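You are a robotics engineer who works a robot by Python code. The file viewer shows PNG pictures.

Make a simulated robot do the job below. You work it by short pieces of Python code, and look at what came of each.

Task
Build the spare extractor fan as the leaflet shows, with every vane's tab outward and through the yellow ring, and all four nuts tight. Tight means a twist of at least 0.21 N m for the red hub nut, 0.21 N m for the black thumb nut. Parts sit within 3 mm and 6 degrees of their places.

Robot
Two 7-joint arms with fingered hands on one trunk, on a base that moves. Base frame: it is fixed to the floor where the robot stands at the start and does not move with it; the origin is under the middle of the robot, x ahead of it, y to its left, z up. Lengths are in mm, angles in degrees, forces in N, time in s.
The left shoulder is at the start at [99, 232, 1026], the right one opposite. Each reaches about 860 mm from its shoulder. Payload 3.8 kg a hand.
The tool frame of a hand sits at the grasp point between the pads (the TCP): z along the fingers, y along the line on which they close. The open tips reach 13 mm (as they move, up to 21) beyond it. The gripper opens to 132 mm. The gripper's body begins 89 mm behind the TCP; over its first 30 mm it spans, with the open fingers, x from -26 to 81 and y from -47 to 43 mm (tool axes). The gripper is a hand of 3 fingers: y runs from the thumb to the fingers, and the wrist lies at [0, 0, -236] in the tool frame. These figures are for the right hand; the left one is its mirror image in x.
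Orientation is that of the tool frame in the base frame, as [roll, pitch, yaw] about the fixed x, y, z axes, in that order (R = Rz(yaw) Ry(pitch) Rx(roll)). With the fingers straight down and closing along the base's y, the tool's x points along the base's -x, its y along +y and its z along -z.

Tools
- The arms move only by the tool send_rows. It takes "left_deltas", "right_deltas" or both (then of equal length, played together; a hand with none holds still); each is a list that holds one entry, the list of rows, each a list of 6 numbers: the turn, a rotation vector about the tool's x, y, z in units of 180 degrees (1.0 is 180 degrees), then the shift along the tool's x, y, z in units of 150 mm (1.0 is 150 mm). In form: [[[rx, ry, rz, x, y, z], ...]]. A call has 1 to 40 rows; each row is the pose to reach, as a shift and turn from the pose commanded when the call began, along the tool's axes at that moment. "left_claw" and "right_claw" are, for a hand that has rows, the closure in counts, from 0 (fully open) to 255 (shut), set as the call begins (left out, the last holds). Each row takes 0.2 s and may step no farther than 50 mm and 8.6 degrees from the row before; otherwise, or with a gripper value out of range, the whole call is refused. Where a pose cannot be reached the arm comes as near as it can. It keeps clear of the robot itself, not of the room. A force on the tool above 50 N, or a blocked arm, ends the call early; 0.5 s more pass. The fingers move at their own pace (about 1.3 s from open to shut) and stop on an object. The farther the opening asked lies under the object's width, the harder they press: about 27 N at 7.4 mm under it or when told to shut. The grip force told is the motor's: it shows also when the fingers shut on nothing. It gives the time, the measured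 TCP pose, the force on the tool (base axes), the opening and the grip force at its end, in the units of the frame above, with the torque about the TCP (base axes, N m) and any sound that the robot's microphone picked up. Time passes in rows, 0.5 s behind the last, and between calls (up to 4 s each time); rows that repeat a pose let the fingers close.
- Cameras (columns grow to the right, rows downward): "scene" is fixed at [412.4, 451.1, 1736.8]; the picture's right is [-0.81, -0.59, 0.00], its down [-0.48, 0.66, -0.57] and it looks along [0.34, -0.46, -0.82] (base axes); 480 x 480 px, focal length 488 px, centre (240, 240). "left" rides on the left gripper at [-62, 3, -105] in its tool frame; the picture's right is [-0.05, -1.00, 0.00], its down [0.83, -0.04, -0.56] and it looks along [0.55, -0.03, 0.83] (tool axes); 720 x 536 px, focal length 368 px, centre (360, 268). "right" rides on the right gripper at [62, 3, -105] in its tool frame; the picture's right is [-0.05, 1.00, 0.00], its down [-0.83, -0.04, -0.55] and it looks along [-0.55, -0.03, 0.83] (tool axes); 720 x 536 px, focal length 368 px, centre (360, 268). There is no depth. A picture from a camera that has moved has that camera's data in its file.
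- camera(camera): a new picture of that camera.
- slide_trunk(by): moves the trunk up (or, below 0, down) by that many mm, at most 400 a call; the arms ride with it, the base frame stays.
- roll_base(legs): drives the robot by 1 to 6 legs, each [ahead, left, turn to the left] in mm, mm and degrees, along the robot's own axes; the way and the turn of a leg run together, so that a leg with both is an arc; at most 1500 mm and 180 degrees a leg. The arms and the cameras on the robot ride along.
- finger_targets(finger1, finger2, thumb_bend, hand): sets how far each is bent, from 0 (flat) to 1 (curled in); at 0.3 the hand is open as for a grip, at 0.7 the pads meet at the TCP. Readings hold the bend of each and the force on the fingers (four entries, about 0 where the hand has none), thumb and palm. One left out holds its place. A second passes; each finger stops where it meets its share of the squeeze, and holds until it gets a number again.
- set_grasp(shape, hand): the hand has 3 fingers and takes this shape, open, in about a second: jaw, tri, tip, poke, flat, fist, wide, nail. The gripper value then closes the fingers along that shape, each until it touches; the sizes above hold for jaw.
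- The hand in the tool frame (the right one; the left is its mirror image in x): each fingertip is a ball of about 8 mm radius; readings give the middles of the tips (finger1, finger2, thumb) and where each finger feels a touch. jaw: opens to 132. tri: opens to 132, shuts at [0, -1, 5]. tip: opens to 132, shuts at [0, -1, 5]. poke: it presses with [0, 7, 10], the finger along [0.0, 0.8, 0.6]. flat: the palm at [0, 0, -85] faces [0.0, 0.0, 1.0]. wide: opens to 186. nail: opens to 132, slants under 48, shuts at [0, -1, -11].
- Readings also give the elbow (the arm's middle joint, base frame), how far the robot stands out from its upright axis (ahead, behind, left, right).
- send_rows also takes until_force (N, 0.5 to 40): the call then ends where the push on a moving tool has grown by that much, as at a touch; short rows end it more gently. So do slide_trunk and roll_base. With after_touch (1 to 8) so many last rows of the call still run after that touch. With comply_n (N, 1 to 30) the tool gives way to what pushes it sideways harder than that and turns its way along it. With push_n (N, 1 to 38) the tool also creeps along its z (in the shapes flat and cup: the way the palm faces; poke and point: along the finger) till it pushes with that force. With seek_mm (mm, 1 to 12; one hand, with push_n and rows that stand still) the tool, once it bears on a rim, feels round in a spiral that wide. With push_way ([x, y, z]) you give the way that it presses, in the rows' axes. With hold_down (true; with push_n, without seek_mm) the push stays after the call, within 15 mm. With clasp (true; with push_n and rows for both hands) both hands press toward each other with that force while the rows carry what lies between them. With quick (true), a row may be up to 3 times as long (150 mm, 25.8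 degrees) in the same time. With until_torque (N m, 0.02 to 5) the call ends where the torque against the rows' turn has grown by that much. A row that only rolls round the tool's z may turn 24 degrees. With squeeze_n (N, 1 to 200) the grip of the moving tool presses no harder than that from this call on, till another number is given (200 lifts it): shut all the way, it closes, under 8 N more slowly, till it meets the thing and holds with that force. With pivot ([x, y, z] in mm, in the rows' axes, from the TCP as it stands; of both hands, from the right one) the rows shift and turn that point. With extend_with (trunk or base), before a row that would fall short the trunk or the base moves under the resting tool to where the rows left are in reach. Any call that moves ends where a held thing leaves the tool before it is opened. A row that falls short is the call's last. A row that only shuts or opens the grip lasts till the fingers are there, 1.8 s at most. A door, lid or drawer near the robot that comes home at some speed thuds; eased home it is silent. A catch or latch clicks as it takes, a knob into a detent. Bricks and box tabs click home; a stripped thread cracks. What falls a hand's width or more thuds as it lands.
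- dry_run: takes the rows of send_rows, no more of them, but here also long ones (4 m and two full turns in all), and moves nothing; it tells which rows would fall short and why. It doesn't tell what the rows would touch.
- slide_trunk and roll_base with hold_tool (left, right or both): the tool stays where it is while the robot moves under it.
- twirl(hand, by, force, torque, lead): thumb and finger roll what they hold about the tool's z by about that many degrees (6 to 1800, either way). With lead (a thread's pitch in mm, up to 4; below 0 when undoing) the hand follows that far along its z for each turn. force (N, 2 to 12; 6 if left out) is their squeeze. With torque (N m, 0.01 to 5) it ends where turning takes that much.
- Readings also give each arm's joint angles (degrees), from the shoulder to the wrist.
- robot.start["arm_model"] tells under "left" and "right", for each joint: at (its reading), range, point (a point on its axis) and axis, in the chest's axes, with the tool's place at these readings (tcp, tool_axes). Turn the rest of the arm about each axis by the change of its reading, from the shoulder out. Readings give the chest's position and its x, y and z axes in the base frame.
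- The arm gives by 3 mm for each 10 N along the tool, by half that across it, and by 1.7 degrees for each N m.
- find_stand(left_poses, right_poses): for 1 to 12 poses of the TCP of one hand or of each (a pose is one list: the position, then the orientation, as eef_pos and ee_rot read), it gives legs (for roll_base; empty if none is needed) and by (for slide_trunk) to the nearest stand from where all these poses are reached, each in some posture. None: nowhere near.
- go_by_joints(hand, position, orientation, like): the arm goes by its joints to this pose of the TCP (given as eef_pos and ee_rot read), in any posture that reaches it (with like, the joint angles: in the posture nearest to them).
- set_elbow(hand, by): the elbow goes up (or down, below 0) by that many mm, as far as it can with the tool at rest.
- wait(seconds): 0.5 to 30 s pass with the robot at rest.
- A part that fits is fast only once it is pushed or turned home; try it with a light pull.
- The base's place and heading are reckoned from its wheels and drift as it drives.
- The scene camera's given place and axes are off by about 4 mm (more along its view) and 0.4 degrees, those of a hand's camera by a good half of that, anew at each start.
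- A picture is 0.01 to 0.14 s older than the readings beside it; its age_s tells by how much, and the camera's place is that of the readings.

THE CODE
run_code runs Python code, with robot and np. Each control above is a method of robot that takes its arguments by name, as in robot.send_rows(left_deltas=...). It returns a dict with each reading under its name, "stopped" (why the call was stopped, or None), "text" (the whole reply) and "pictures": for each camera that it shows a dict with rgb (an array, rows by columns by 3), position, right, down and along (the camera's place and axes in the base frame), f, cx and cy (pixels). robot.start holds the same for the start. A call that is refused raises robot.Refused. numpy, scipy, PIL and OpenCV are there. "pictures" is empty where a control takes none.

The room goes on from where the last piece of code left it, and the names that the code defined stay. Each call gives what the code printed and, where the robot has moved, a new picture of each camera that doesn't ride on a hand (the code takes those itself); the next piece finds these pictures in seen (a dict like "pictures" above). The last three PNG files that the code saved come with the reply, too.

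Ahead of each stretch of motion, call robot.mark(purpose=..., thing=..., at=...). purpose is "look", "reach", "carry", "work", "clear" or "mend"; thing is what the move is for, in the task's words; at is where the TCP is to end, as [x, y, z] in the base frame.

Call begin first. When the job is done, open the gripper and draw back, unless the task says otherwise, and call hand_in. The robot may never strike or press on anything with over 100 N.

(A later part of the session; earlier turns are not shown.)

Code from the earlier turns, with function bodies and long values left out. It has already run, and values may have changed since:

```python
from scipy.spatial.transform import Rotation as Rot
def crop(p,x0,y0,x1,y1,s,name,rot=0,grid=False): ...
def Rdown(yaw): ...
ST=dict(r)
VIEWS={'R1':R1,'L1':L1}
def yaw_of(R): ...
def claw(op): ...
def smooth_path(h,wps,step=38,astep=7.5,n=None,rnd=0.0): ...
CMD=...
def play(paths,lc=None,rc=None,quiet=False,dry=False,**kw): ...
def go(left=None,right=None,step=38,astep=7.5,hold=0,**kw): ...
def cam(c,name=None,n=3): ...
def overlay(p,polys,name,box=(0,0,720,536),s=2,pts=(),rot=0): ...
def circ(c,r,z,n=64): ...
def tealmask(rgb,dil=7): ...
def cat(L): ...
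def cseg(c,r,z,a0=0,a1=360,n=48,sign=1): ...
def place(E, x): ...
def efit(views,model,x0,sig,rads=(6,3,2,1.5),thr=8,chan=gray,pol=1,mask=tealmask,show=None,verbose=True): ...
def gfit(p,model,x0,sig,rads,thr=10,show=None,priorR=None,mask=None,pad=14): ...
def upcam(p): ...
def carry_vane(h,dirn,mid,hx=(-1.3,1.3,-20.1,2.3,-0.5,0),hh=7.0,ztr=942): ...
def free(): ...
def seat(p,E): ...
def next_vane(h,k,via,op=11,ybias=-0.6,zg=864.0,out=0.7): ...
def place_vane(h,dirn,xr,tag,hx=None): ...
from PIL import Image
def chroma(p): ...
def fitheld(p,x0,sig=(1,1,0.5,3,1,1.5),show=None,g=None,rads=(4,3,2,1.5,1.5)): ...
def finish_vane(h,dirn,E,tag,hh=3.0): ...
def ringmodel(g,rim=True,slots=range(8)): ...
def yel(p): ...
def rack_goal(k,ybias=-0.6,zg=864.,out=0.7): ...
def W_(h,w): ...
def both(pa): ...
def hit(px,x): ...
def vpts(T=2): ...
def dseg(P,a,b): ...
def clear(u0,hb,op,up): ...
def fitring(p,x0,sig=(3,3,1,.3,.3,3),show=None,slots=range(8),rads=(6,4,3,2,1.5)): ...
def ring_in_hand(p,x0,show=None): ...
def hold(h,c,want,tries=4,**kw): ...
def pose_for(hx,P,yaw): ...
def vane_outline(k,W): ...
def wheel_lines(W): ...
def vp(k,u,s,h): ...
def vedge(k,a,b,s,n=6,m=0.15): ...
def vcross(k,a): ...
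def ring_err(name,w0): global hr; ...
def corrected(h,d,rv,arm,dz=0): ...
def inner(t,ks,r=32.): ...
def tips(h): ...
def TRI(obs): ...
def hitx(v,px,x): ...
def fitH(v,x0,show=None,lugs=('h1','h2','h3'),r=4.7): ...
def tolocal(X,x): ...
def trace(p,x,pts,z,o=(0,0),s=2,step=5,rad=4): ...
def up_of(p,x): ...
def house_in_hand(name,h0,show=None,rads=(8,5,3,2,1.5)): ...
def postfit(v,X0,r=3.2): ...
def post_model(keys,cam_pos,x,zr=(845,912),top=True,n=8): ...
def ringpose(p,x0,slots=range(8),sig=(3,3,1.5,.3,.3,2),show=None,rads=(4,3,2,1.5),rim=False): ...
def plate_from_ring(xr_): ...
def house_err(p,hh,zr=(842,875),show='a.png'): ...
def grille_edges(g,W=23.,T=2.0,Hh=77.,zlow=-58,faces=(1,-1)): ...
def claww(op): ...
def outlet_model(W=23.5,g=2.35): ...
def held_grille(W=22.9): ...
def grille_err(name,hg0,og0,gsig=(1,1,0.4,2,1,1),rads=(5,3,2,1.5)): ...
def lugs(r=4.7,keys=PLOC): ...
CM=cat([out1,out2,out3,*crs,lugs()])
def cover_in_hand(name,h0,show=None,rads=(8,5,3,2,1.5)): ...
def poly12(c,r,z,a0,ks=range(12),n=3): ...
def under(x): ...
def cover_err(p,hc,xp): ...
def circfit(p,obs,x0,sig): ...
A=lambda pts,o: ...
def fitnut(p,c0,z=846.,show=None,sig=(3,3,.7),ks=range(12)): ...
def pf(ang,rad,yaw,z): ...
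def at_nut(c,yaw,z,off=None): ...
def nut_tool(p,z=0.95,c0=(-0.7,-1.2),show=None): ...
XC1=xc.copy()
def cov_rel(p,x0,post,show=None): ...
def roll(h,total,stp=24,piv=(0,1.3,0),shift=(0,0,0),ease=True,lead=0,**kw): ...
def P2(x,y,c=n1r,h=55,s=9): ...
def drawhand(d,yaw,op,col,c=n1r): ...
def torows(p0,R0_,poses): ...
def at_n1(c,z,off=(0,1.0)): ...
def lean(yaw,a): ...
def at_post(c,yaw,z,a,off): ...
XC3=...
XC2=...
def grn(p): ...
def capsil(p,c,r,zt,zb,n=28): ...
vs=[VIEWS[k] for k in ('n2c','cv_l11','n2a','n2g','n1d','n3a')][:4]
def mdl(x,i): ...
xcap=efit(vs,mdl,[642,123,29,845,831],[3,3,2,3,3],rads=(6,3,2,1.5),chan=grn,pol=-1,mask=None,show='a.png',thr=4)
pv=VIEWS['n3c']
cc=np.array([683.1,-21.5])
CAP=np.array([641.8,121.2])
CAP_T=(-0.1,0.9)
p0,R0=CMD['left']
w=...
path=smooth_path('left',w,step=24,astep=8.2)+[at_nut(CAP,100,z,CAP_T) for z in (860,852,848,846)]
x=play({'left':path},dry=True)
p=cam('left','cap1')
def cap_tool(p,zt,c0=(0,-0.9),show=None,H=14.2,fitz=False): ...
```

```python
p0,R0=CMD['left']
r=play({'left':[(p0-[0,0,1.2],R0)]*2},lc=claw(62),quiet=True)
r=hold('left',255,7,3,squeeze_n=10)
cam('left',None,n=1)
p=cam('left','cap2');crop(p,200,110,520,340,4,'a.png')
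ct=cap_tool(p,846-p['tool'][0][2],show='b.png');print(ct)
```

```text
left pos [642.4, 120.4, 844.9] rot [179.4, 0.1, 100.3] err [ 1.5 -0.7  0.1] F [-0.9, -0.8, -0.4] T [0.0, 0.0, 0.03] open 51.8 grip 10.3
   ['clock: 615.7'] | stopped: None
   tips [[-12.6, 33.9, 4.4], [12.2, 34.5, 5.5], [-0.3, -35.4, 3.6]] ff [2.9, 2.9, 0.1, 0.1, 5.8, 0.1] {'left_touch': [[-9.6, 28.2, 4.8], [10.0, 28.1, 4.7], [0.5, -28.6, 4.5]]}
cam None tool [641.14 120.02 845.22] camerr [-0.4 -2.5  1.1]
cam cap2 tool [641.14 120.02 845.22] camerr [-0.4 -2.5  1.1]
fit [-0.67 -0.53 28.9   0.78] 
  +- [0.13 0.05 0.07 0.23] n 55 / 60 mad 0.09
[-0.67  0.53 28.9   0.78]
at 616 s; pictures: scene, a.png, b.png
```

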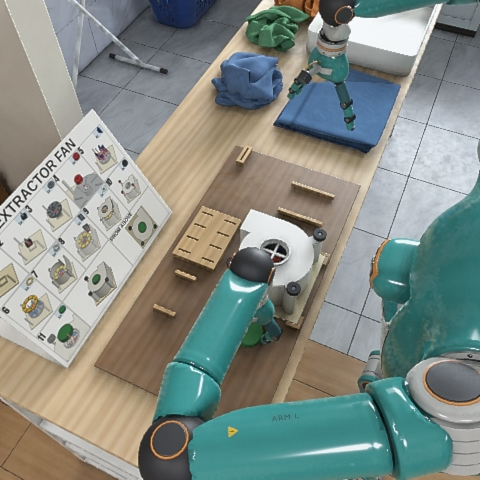

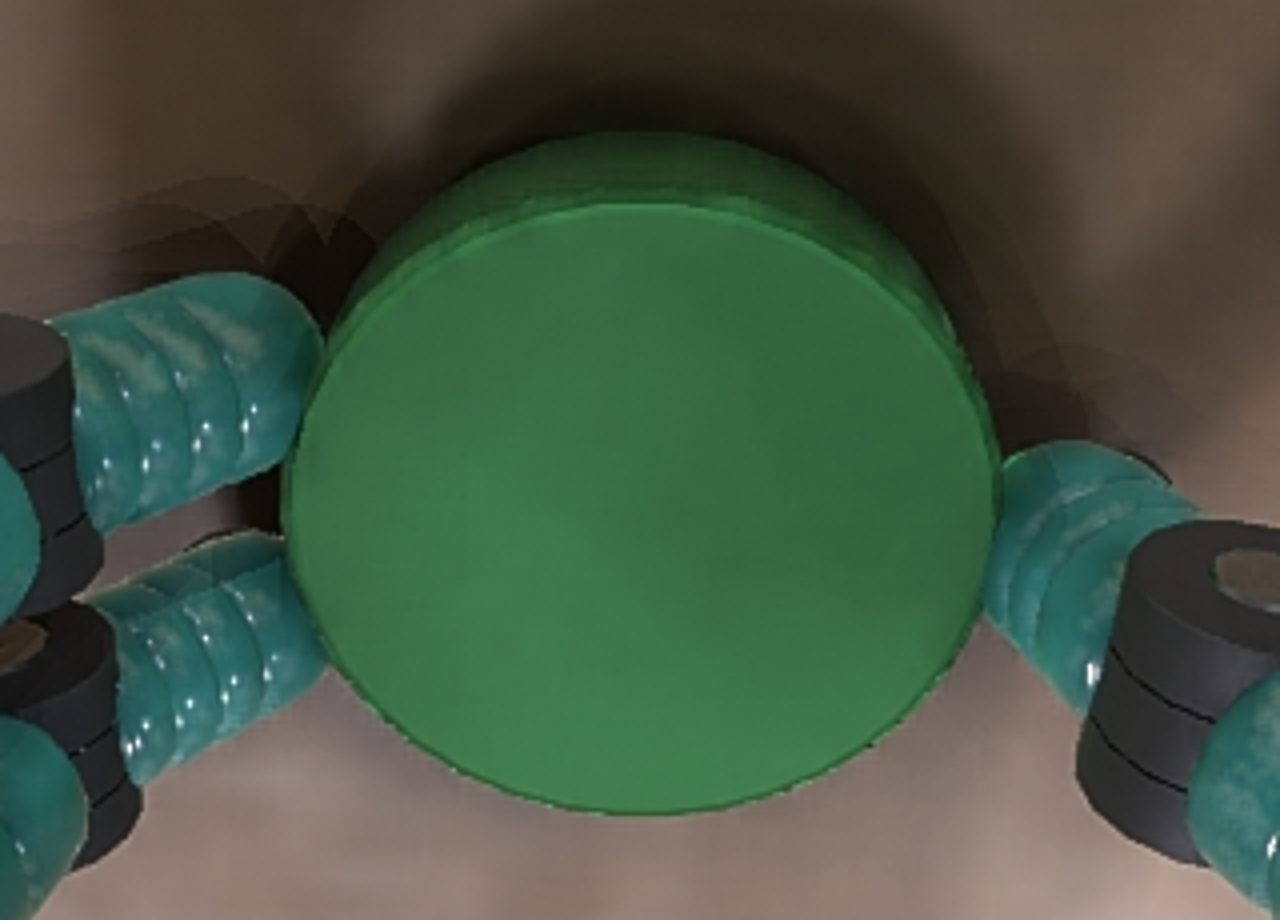

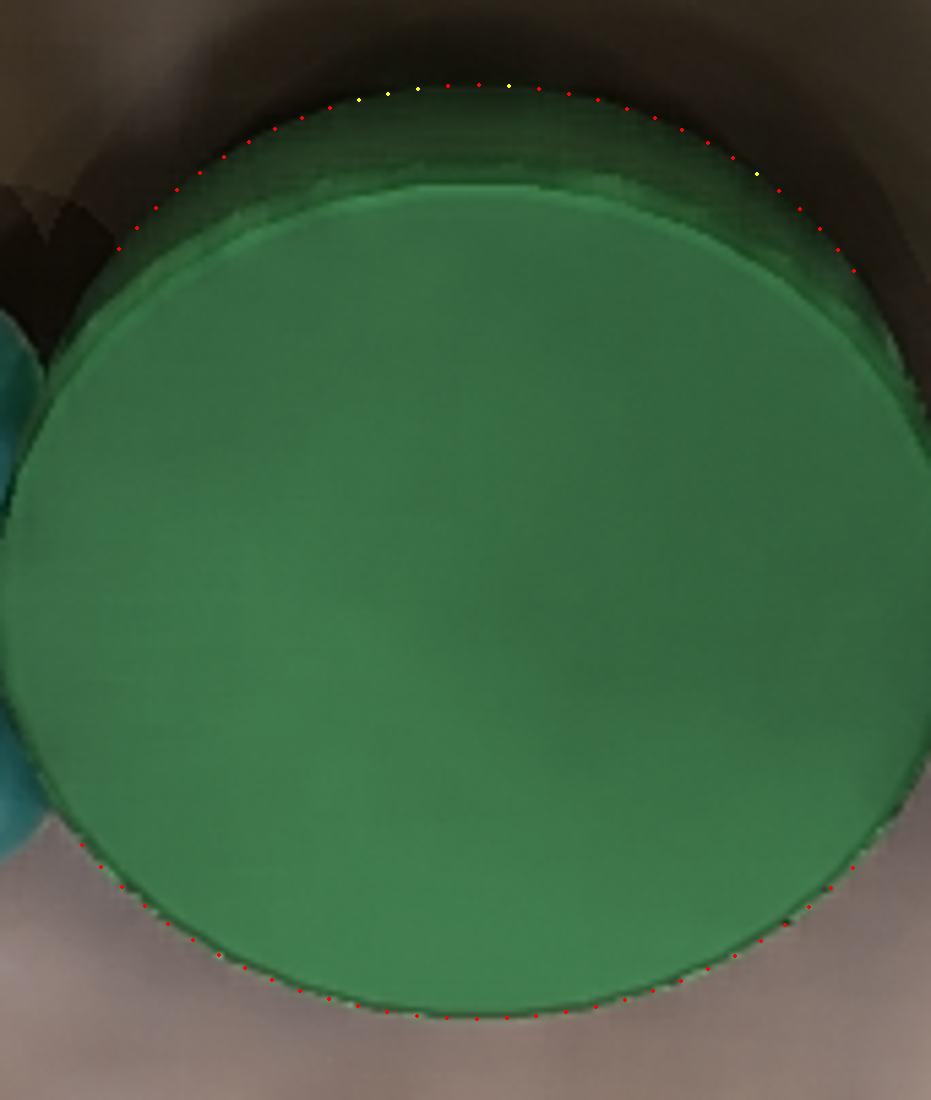

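```python
COL=np.array([682.7,-21.4]);CAP_T=(-0.67,0.55)
p0,R0=CMD['left']
w=[(p0+[0,0,30],R0),(p0+[0,-4,108],R0),(np.array([656,70,966.]),R0),(np.array([680,-12,962.]),R0),at_nut(COL,100,948,CAP_T)]
robot.mark(purpose='carry',thing='green cap',at=at_nut(COL,100,934,CAP_T)[0].tolist())
r=go(left=w,step=28)
print(ST['left_fingertips'],ST['left_finger forces'])
cam('left',None,n=1)
p=cam('left','cap3');Image.fromarray(p['rgb']).resize((1440,1072),Image.BICUBIC).save('a.png');crop(p,240,90,480,330,5,'c.png')
ct=cap_tool(p,0.8);print(ct)
```

```text
left pos [682.4, -20.6, 949.0] rot [179.4, 0.1, 100.3] err [0.4 0.2 1. ] F [-0.3, 0.4, 0.0] T [0.0, -0.02, 0.0] open 51.1 grip 9.8
   ['clock: 618.4'] | stopped: None
[[-12.6, 33.9, 4.4], [12.2, 34.5, 5.5], [0.8, -33.6, 3.8]] [4.5, 4.4, 0.1, 0.0, 8.8, 0.0]
cam None tool [682.44 -21.53 948.2 ] camerr [ 0.8 -2.  -0.2]
cam cap3 tool [682.44 -21.53 948.2 ] camerr [ 0.8 -2.  -0.2]
fit [-0.77 -0.8  28.86  0.67] 
  +- [0.17 0.05 0.09 0.3 ] n 60 / 60 mad 0.08
[-0.77  0.8  28.86  0.67]
at 618 s; pictures: scene, a.png, c.png
```

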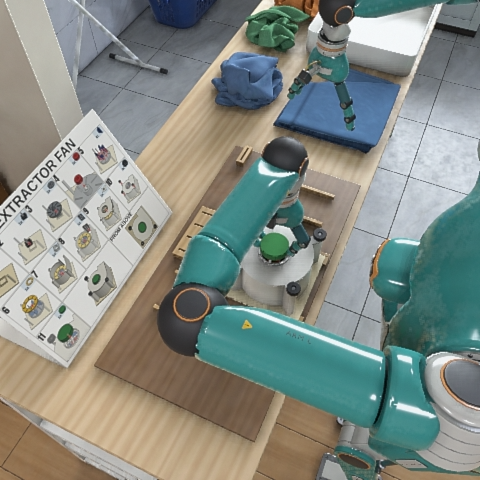

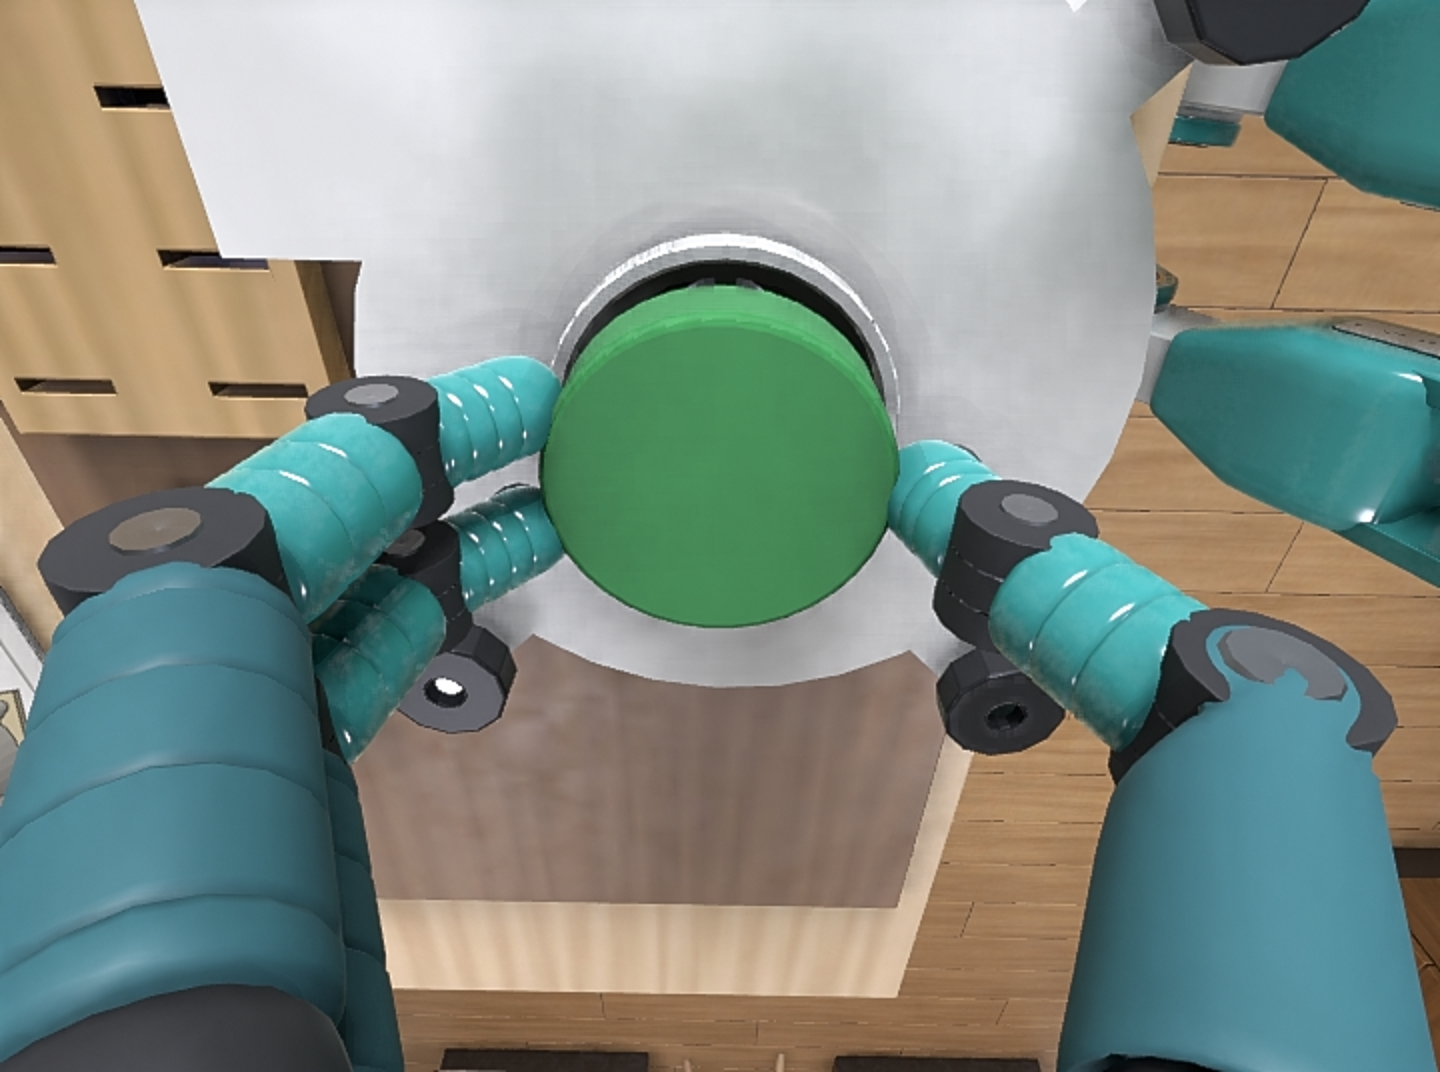

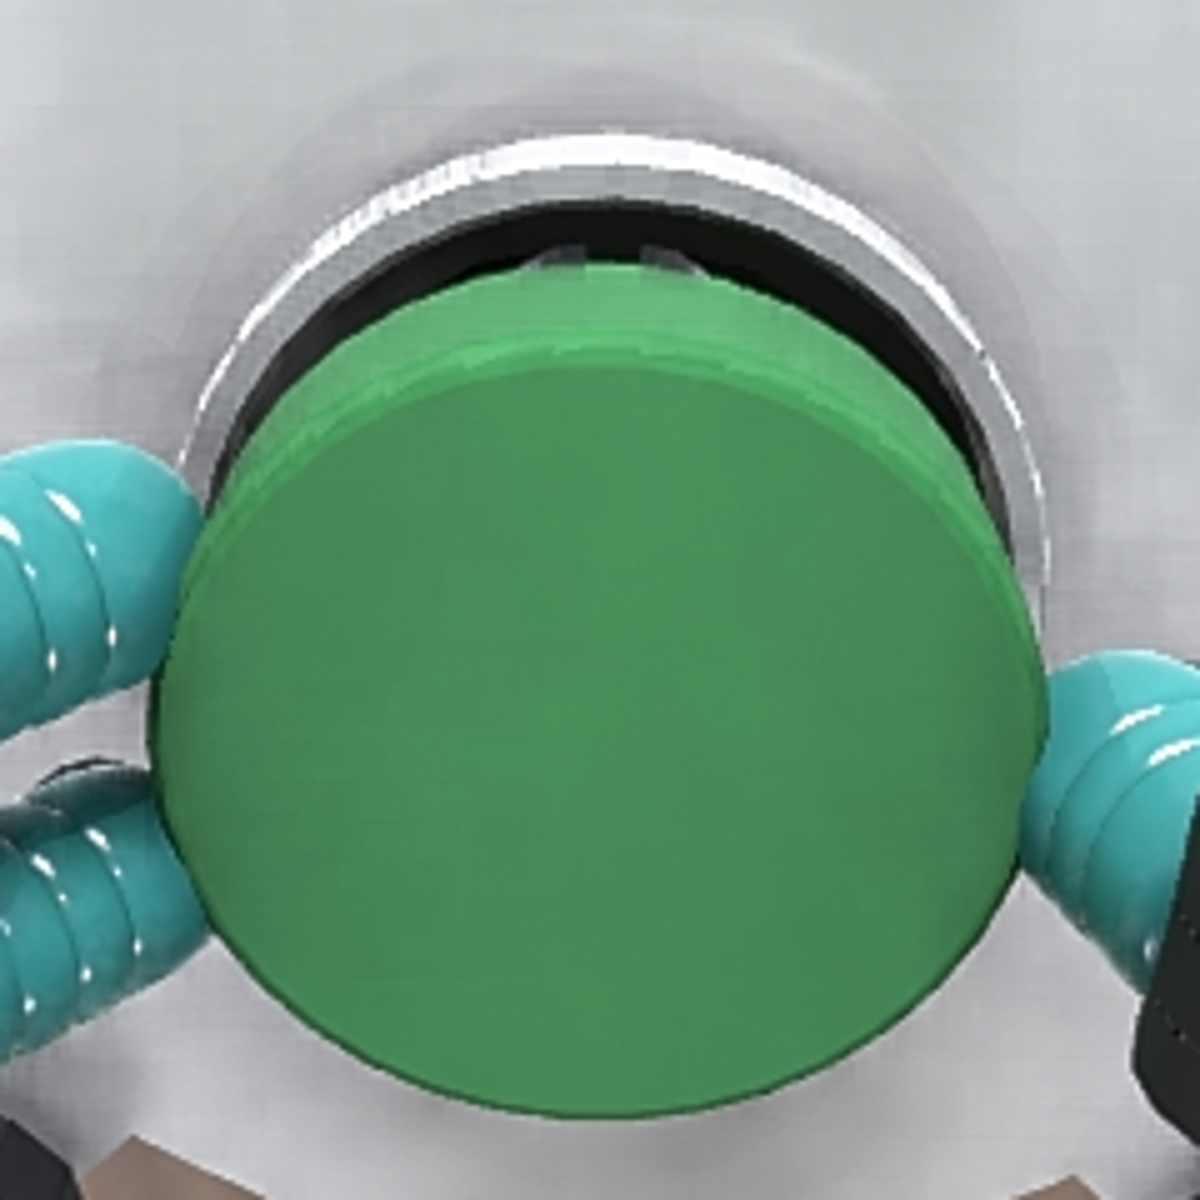

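```python
def colfit(p,c0,show=None):
    d=np.array(c0)-p['position'][:2];a=np.degrees(np.arctan2(d[1],d[0]))+180
    x=efit(p,lambda x,i:cseg(x[:2],x[2],925.1,a-70,a+70,n=50),[c0[0],c0[1],29.7],[3,3,0.15],rads=(4,2,1.5),thr=6,pol=1,show=show)
    return x
x=colfit(p,COL,'a.png')
xc,info=gfit(p,lambda x:place(CM,x),[679.3,-26,918.9,0,0,10.2],(3,3,1,0.15,0.15,2),(6,3,2,1.5),mask=tealmask(p['rgb'],3)|(grn(p)>15),show='b.png');print(xc,info)
print('collar from cover',xc[:2]+Rot.from_euler('z',xc[5],degrees=True).as_matrix()[:2,:2]@[4,4])
tp,tR=p['tool'];cb=tp+tR@np.array([ct[0],ct[1],-ct[3]+14.2]);print('cap bottom',cb,'offset needed',x[:2]-cb[:2])
for k,xx in (('n3c',XC1),('n1d',XC3),('n2c',XC2)):
    q=VIEWS[k];c=xx[:2]+Rot.from_euler('z',xx[5],degrees=True).as_matrix()[:2,:2]@[4,4];print(k,'from cover',c)
    d=c-q['position'][:2];a=np.degrees(np.arctan2(d[1],d[0]))
    efit(q,lambda x,i:cseg(x[:2],x[2],xx[2],a-60,a+60,n=40),[c[0],c[1],29.7],[2,2,0.1],rads=(2,1.5),thr=3,pol=1)
```

```text
fit [683.03 -22.19  30.43] 
  +- [0.05 0.13 0.1 ] n 50 / 50 mad 0.1
[679.8  -27.76 917.92   0.06   0.07  10.76] {'n': 35, 'N': 143, 'mad': 0.37, 'sd': array([0.13, 0.16, 0.11, 0.12, 0.14, 0.13])}
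collar from cover [682.98 -23.08]
cap bottom [683.44 -22.15 934.68] offset needed [-0.41 -0.04]
n3c from cover [683.07 -21.37]
fit [683.38 -21.15  29.72] 
  +- [0.16 0.14 0.1 ] n 26 / 40 mad 0.07
n1d from cover [682.74 -21.69]
fit [682.68 -22.12  29.71] 
  +- [0.11 0.12 0.1 ] n 32 / 40 mad 0.17
n2c from cover [682.81 -20.53]
fit [684.37 -20.86  29.7 ] 
  +- [0.29 0.21 0.1 ] n 30 / 40 mad 0.48
at 618 s; pictures: a.png, b.png
```

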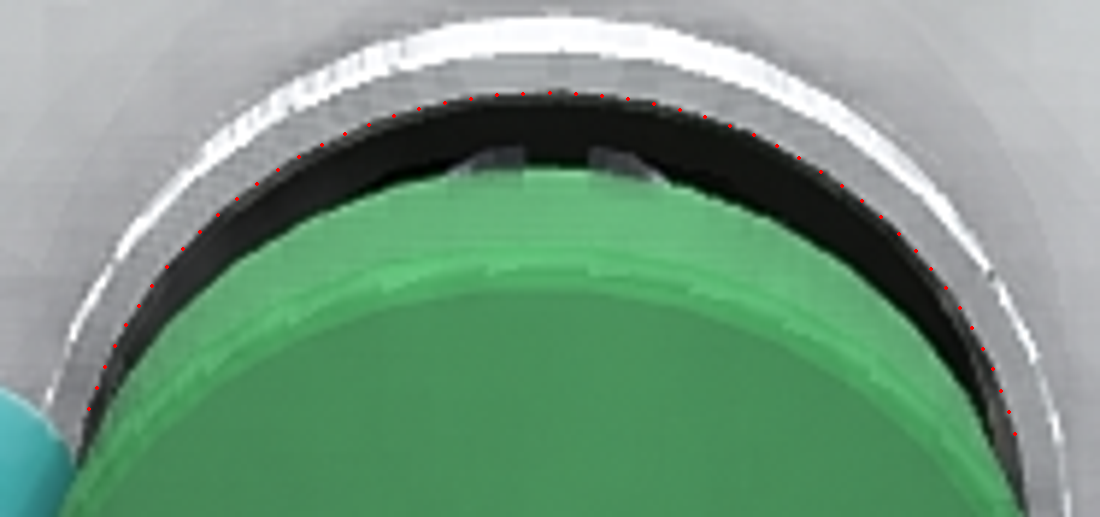

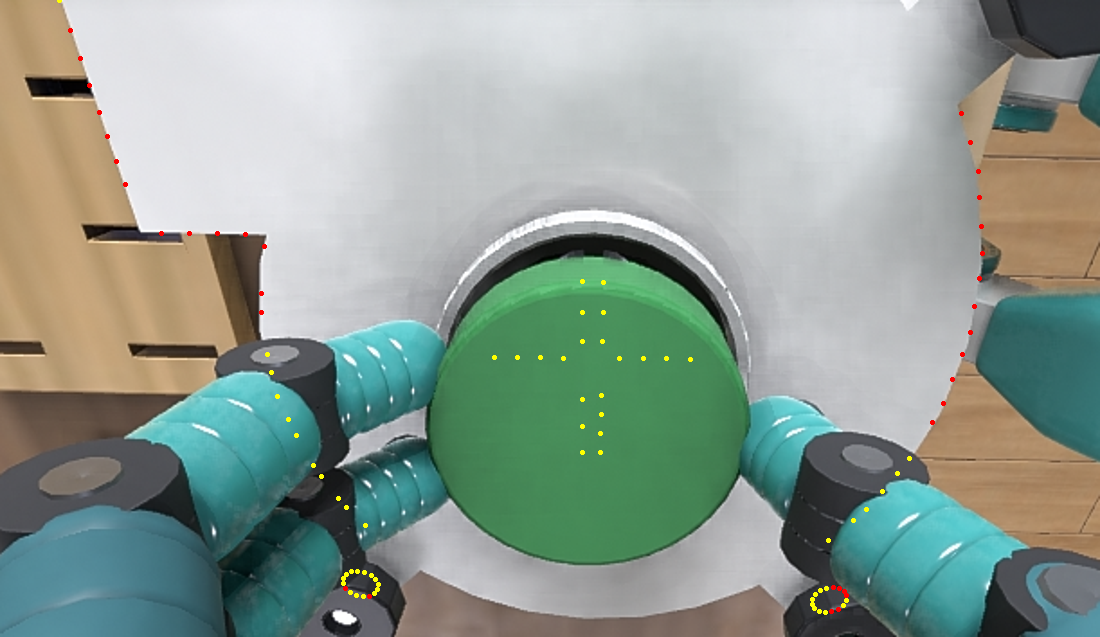

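```python
p0,R0=CMD['left'];p1=p0+[-0.4,-0.2,0]
r=play({'left':[(p1-[0,0,z],R0) for z in (2.5,5,7,8.5,10,11.5,13,14.5,15.5)]},until_force=3)
print(ST['left_fingertips'],ST['left_finger forces'],r.get('left_touch'),[v for k,v in r.items() if 'sound' in k])
cam('left',None,n=1)
p=cam('left','cap4');crop(p,240,90,480,330,5,'c.png')
ct=cap_tool(p,0.8,fitz=True);print(ct)
```

```text
left pos [681.1, -22.3, 937.6] rot [179.3, 0.1, 100.3] err [-0.8 -1.1 -0.3] F [0.5, -0.3, 1.7] T [0.01, -0.08, 0.0] open 43.9 grip 10.6
   ['clock: 620.6', "stopped in row 8 (left hand): the force on the tool changed by as much as was asked; the commanded pose now lies on the row's line, as far along as the tool got"] | stopped: stopped in row 8 (left hand): the force on the tool changed by as much as was asked; the commanded pose now lies on the row's line, as far along as the tool got
[[-11.6, 29.4, 5.2], [12.6, 27.8, 4.7], [-0.6, -30.1, 4.5]] [5.0, 3.7, 0.0, 0.0, 8.6, 0.0] [[-10.2, 27.6, 8.2], [10.6, 27.7, 6.4], [-0.6, -27.3, 4.1]] []
cam None tool [681.24 -21.57 937.63] camerr [-1.2 -0.2 -0.6]
cam cap4 tool [681.24 -21.57 937.63] camerr [-1.2 -0.2 -0.6]
fit [ 0.54  0.44 28.9  -5.05] 
  +- [0.21 0.08 0.1  0.38] n 59 / 60 mad 0.3
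[ 0.54 -0.44 28.9  -5.05]
at 621 s; pictures: scene, c.png
```

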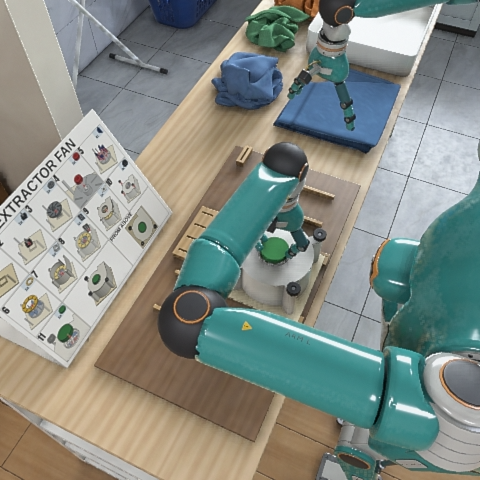

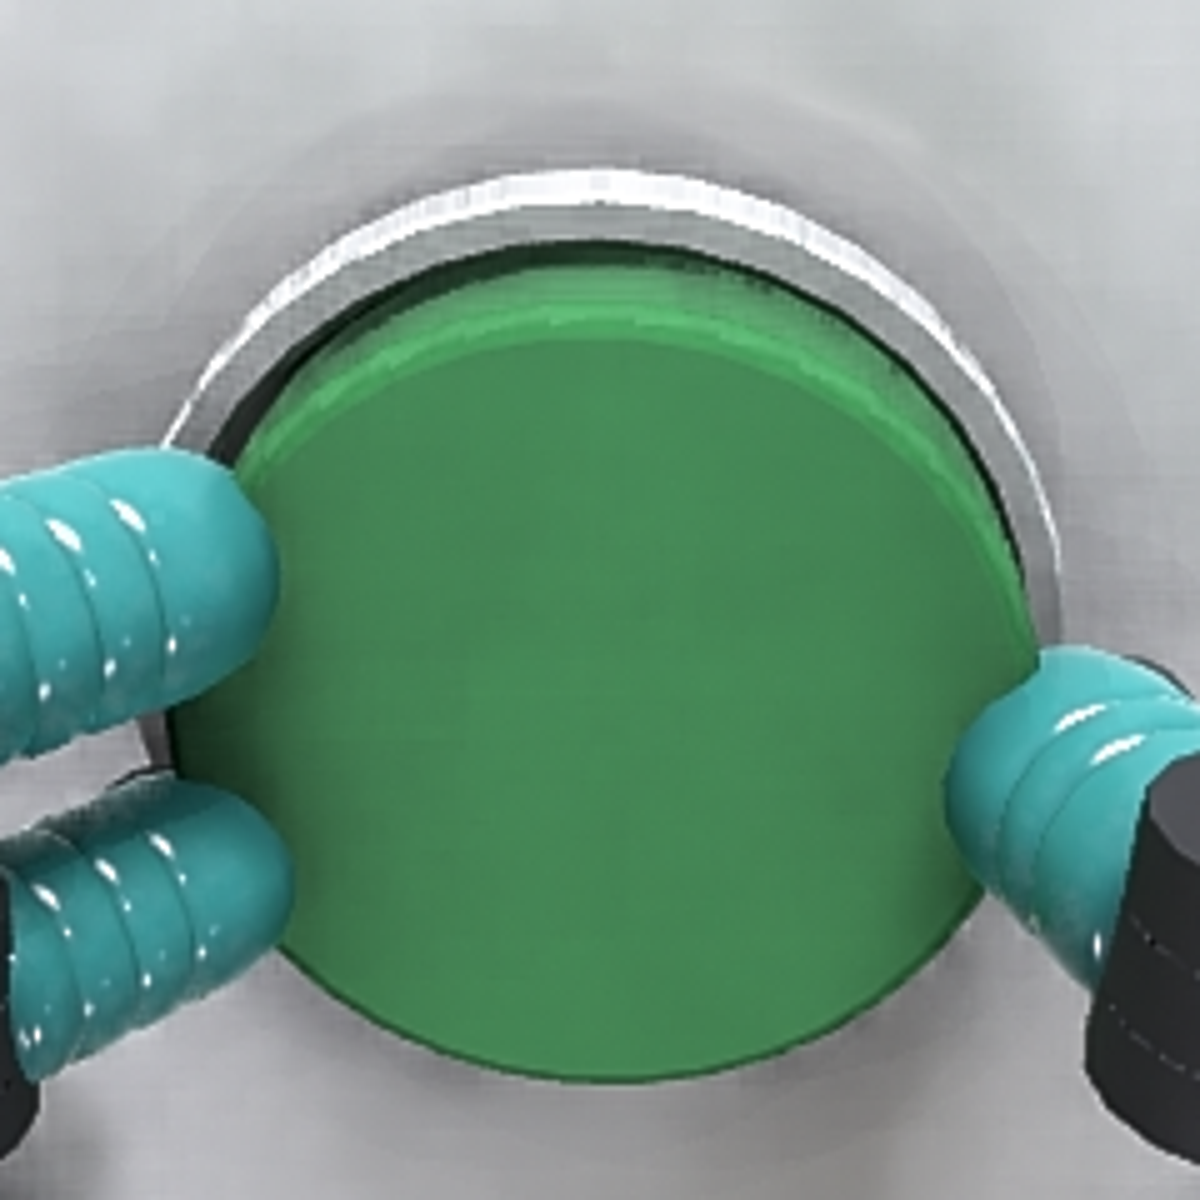

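```python
robot.mark(purpose='clear',thing='green cap',at=CMD['left'][0].tolist())
r=play({'left':[CMD['left']]},lc=claw(68))
print(r['text'][:300]);print([ (k,v) for k,v in r.items() if 'sound' in k or 'heard' in k])
cam('left',None,n=1)
p=cam('left','cap5');crop(p,240,90,480,330,5,'c.png')
```

```text
left pos [681.2, -22.2, 937.2] rot [179.4, 0.1, 100.3] err [-0.7 -1.  -0.7] F [-1.0, 0.8, 0.4] T [0.05, 0.01, -0.02] open 66.5 grip 0.1
   ['clock: 621.7'] | stopped: None
clock: 621.7
left_eef_pos: [681.2, -22.2, 937.2]
left_ee_rot: [179.4, 0.1, 100.3]
left_wrist_force: [-1.0, 0.8, 0.4]
left_mean force: [0.3, 0.07, 0.85]
left_torque: [0.05, 0.01, -0.02]
left_opening: 66.5
left_finger_force: 0.1
left_shape: tip
left_bend: [0.5, 0.5, 0.5]
left_finger forces: [0.0, 0.0,
[]
cam None tool [681.27 -21.51 937.38] camerr [-1.2 -0.1 -1. ]
cam cap5 tool [681.27 -21.51 937.38] camerr [-1.2 -0.1 -1. ]
at 622 s; pictures: scene, c.png
```

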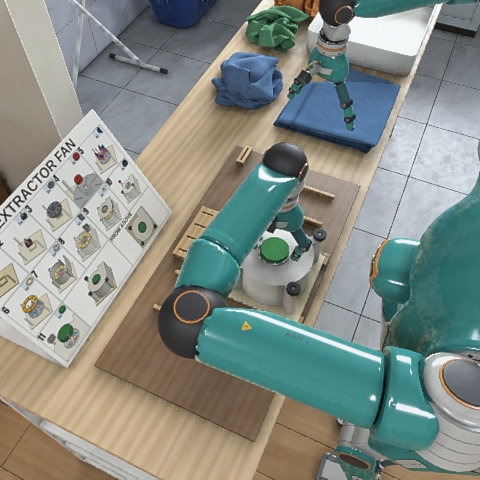

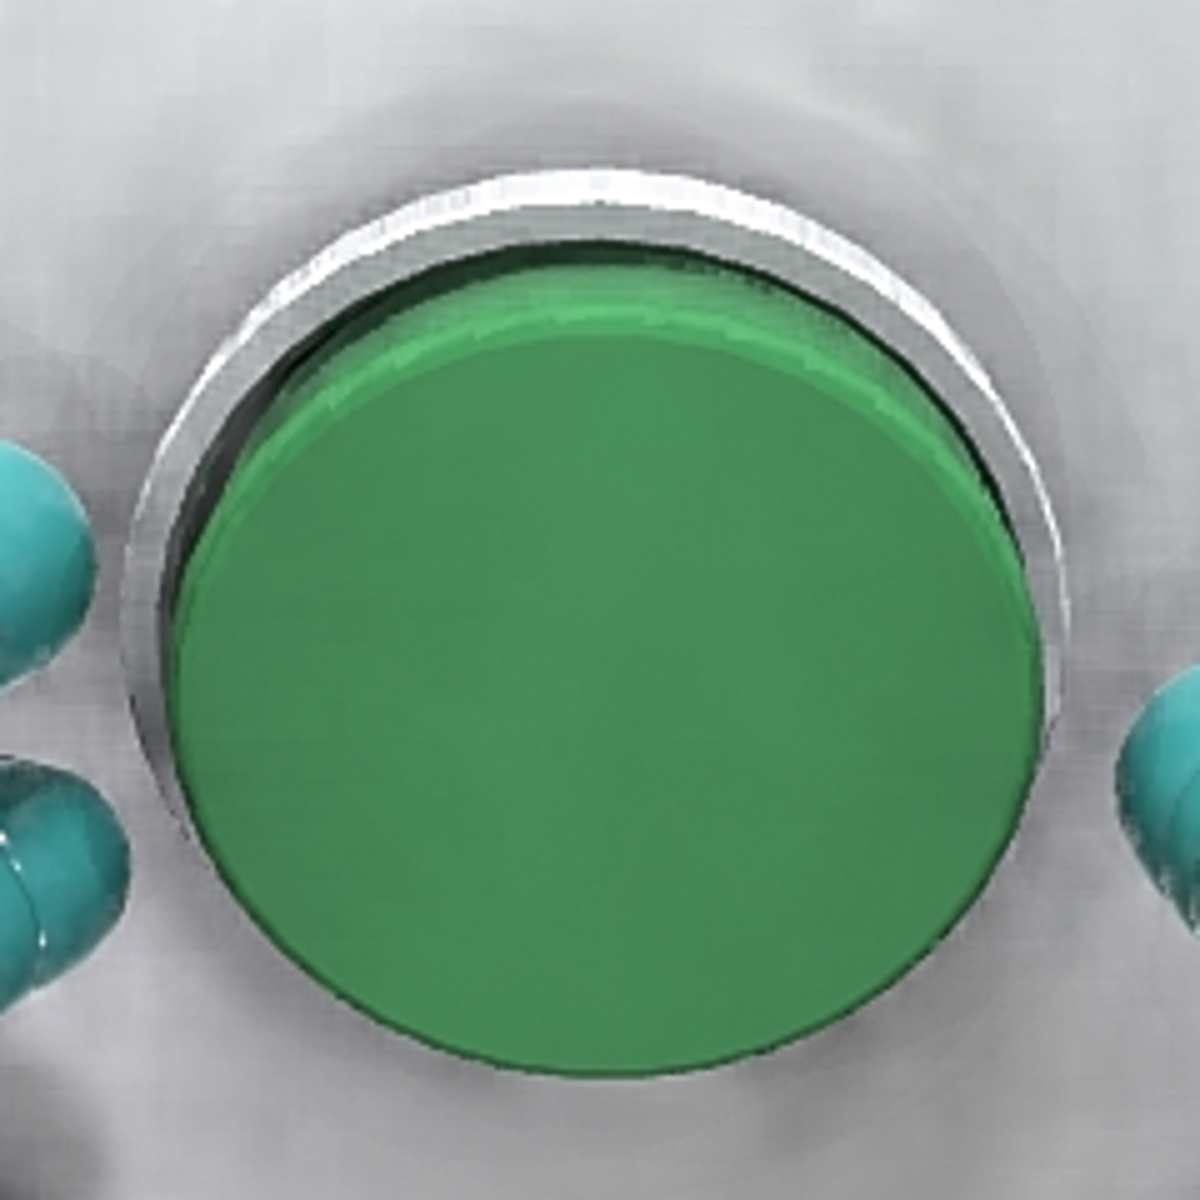

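```python
def rimpts(p,x,a):
    E=cat([cseg((0,0),28.9,0,a-110,a+110,n=60)])
    return place(E,np.r_[x[:5],0])
def facepts(x,a,r):
    return place(cseg((0,0),r,0,a+100,a+260,n=40),np.r_[x[:5],0])
for k,z0 in (('cap3',948.9),('cap5',934)):
    q=VIEWS[k];c=np.array([683,-22.]);d=c-q['position'][:2];a=np.degrees(np.arctan2(d[1],d[0]))
    xr=efit(q,lambda x,i:rimpts(q,x,a),[683,-22,z0,0,0],[3,3,5,0.3,0.3],rads=(6,3,2,1.5),chan=grn,pol=-1,mask=tealmask if False else None,thr=4,show='a.png')
q=VIEWS['cap5'];x=colfit(q,COL)
overlay(q,[cseg(xr[:2],28.9,xr[2],n=120)[0],(cseg(xr[:2],27.7,xr[2]+1.2,n=120)[0],2)],'b.png',box=(250,110,470,320),s=5.5)
q=VIEWS['cap3'];cb=q['tool'][0]+q['tool'][1]@np.array([-0.77,0.8,-0.67])
overlay(q,[cseg(cb[:2],28.9,cb[2],n=120)[0],(cseg(cb[:2],27.7,cb[2]+1.2,n=120)[0],2)],'c.png',box=(250,110,470,320),s=5.5)
```

```text
fit [683.09 -20.53 947.02  -0.07   0.07] 
  +- [0.09 0.26 0.24 0.31 0.27] n 54 / 60 mad 0.09
fit [681.95 -22.25 933.18   0.16   0.04] 
  +- [0.07 0.19 0.15 0.38 0.24] n 60 / 60 mad 0.05
fit [682.73 -22.03  30.48] 
  +- [0.05 0.12 0.1 ] n 50 / 50 mad 0.09
at 622 s; pictures: a.png, b.png, c.png
```

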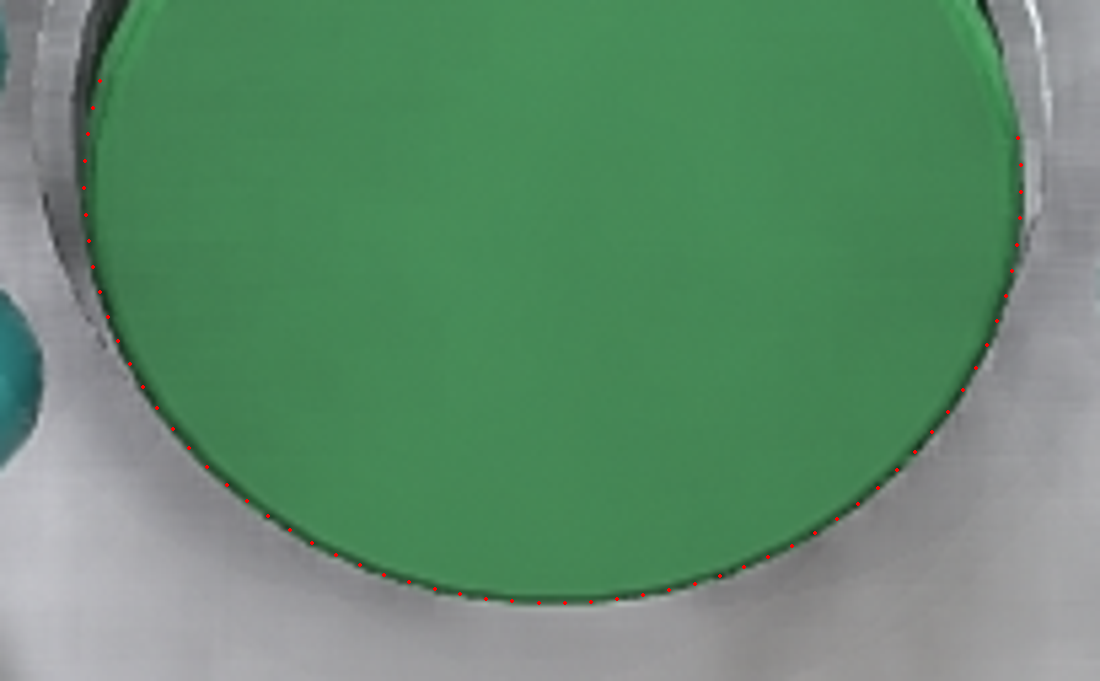

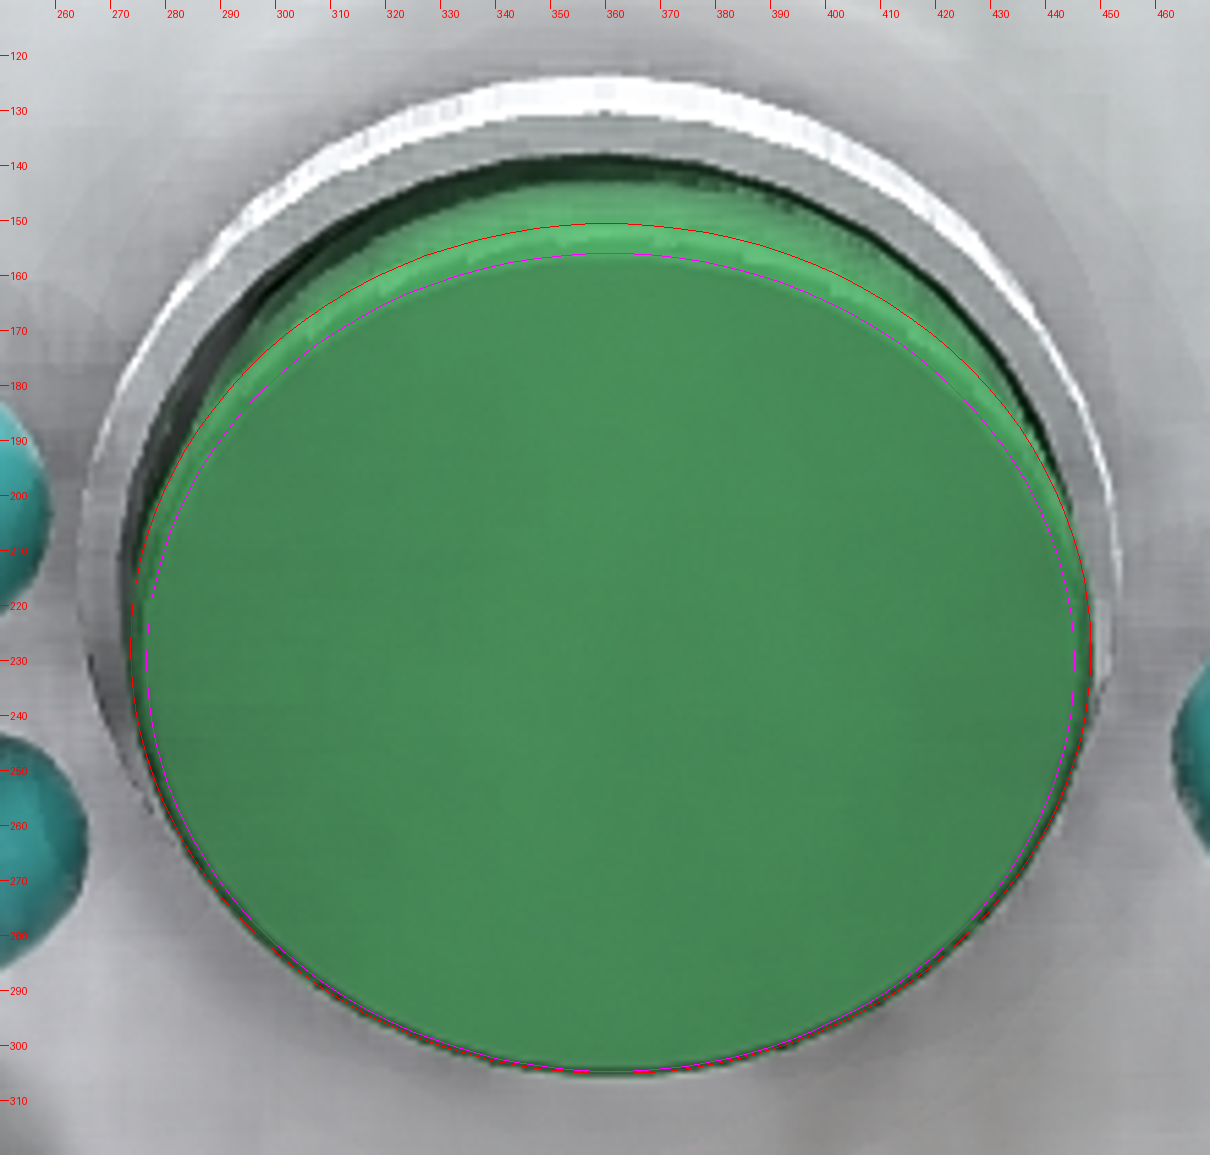

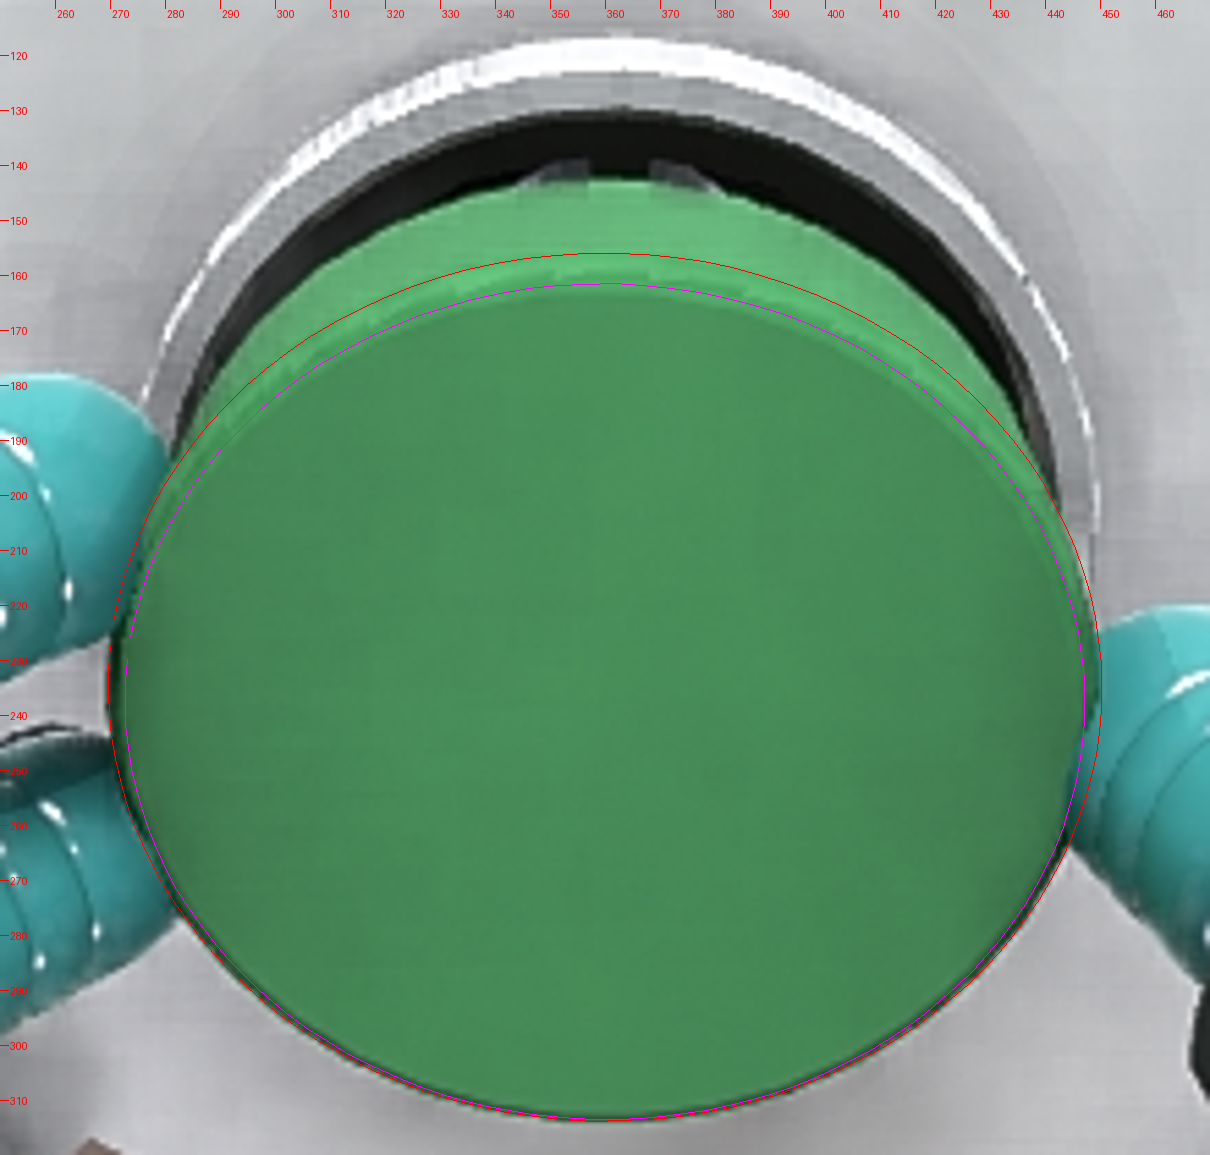

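```python
p0,R0=CMD['left'];c=np.array([682.2,-22.0])
robot.mark(purpose='work',thing='green cap',at=[c[0],c[1],946])
r=play({'left':[(np.r_[c,944.],R0),(np.r_[c,952.],R0)]},quiet=True)
r=play({'left':[(np.r_[c,z],R0) for z in (952,950,948.5,947,945.5,944,942.5,941)]},lc=claw(20),until_force=12)
print(r['text'][:200]);print(ST['left_fingertips'],ST['left_finger forces'],r.get('left_touch'),[l for l in r['text'].split('\n') if 'sound' in l or 'click' in l or 'heard' in l])
cam('left',None,n=1)
p=cam('left','cap6');crop(p,240,90,480,330,5,'c.png')
xr=efit(p,lambda x,i:place(cseg((0,0),28.9,0,100-50,100+50,n=40),np.r_[x[:3],0,0,0]),[682,-22.2,933.2],[0.5,0.3,3],rads=(6,3,2,1.5),chan=grn,pol=-1,thr=4)
```

```text
left pos [680.9, -22.6, 947.7] rot [179.5, 0.1, 100.3] err [-1.1 -0.7  1.4] F [0.8, 0.2, 2.1] T [-0.02, 0.01, 0.02] open 20.7 grip 0.0
   ['clock: 625.8', "stopped in row 8 (left hand): the force on the tool changed by as much as was asked; the commanded pose now lies on the row's line, as far along as the tool got"] | stopped: stopped in row 8 (left hand): the force on the tool changed by as much as was asked; the commanded pose now lies on the row's line, as far along as the tool got
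clock: 625.8
left_eef_pos: [680.9, -22.6, 947.7]
left_ee_rot: [179.5, 0.1, 100.3]
left_wrist_force: [0.8, 0.2, 2.1]
left_torque: [-0.02, 0.01, 0.02]
left_opening: 20.7
left_finger_force: 0.0
left_shap
[[-11.6, 18.6, 5.4], [12.1, 18.0, 5.3], [0.0, -19.2, 3.3]] [0.0, 0.0, 0.0, 0.0, 2.1, 0.2] [None, None, [1.4, -21.8, 15.2]] []
cam None tool [681.48 -23.02 946.81] camerr [-0.7 -2.4  0.3]
cam cap6 tool [681.48 -23.02 946.81] camerr [-0.7 -2.4  0.3]
fit [681.82 -22.23 932.11] 
  +- [0.17 0.3  0.41] n 27 / 40 mad 0.03
at 626 s; pictures: scene, c.png
```

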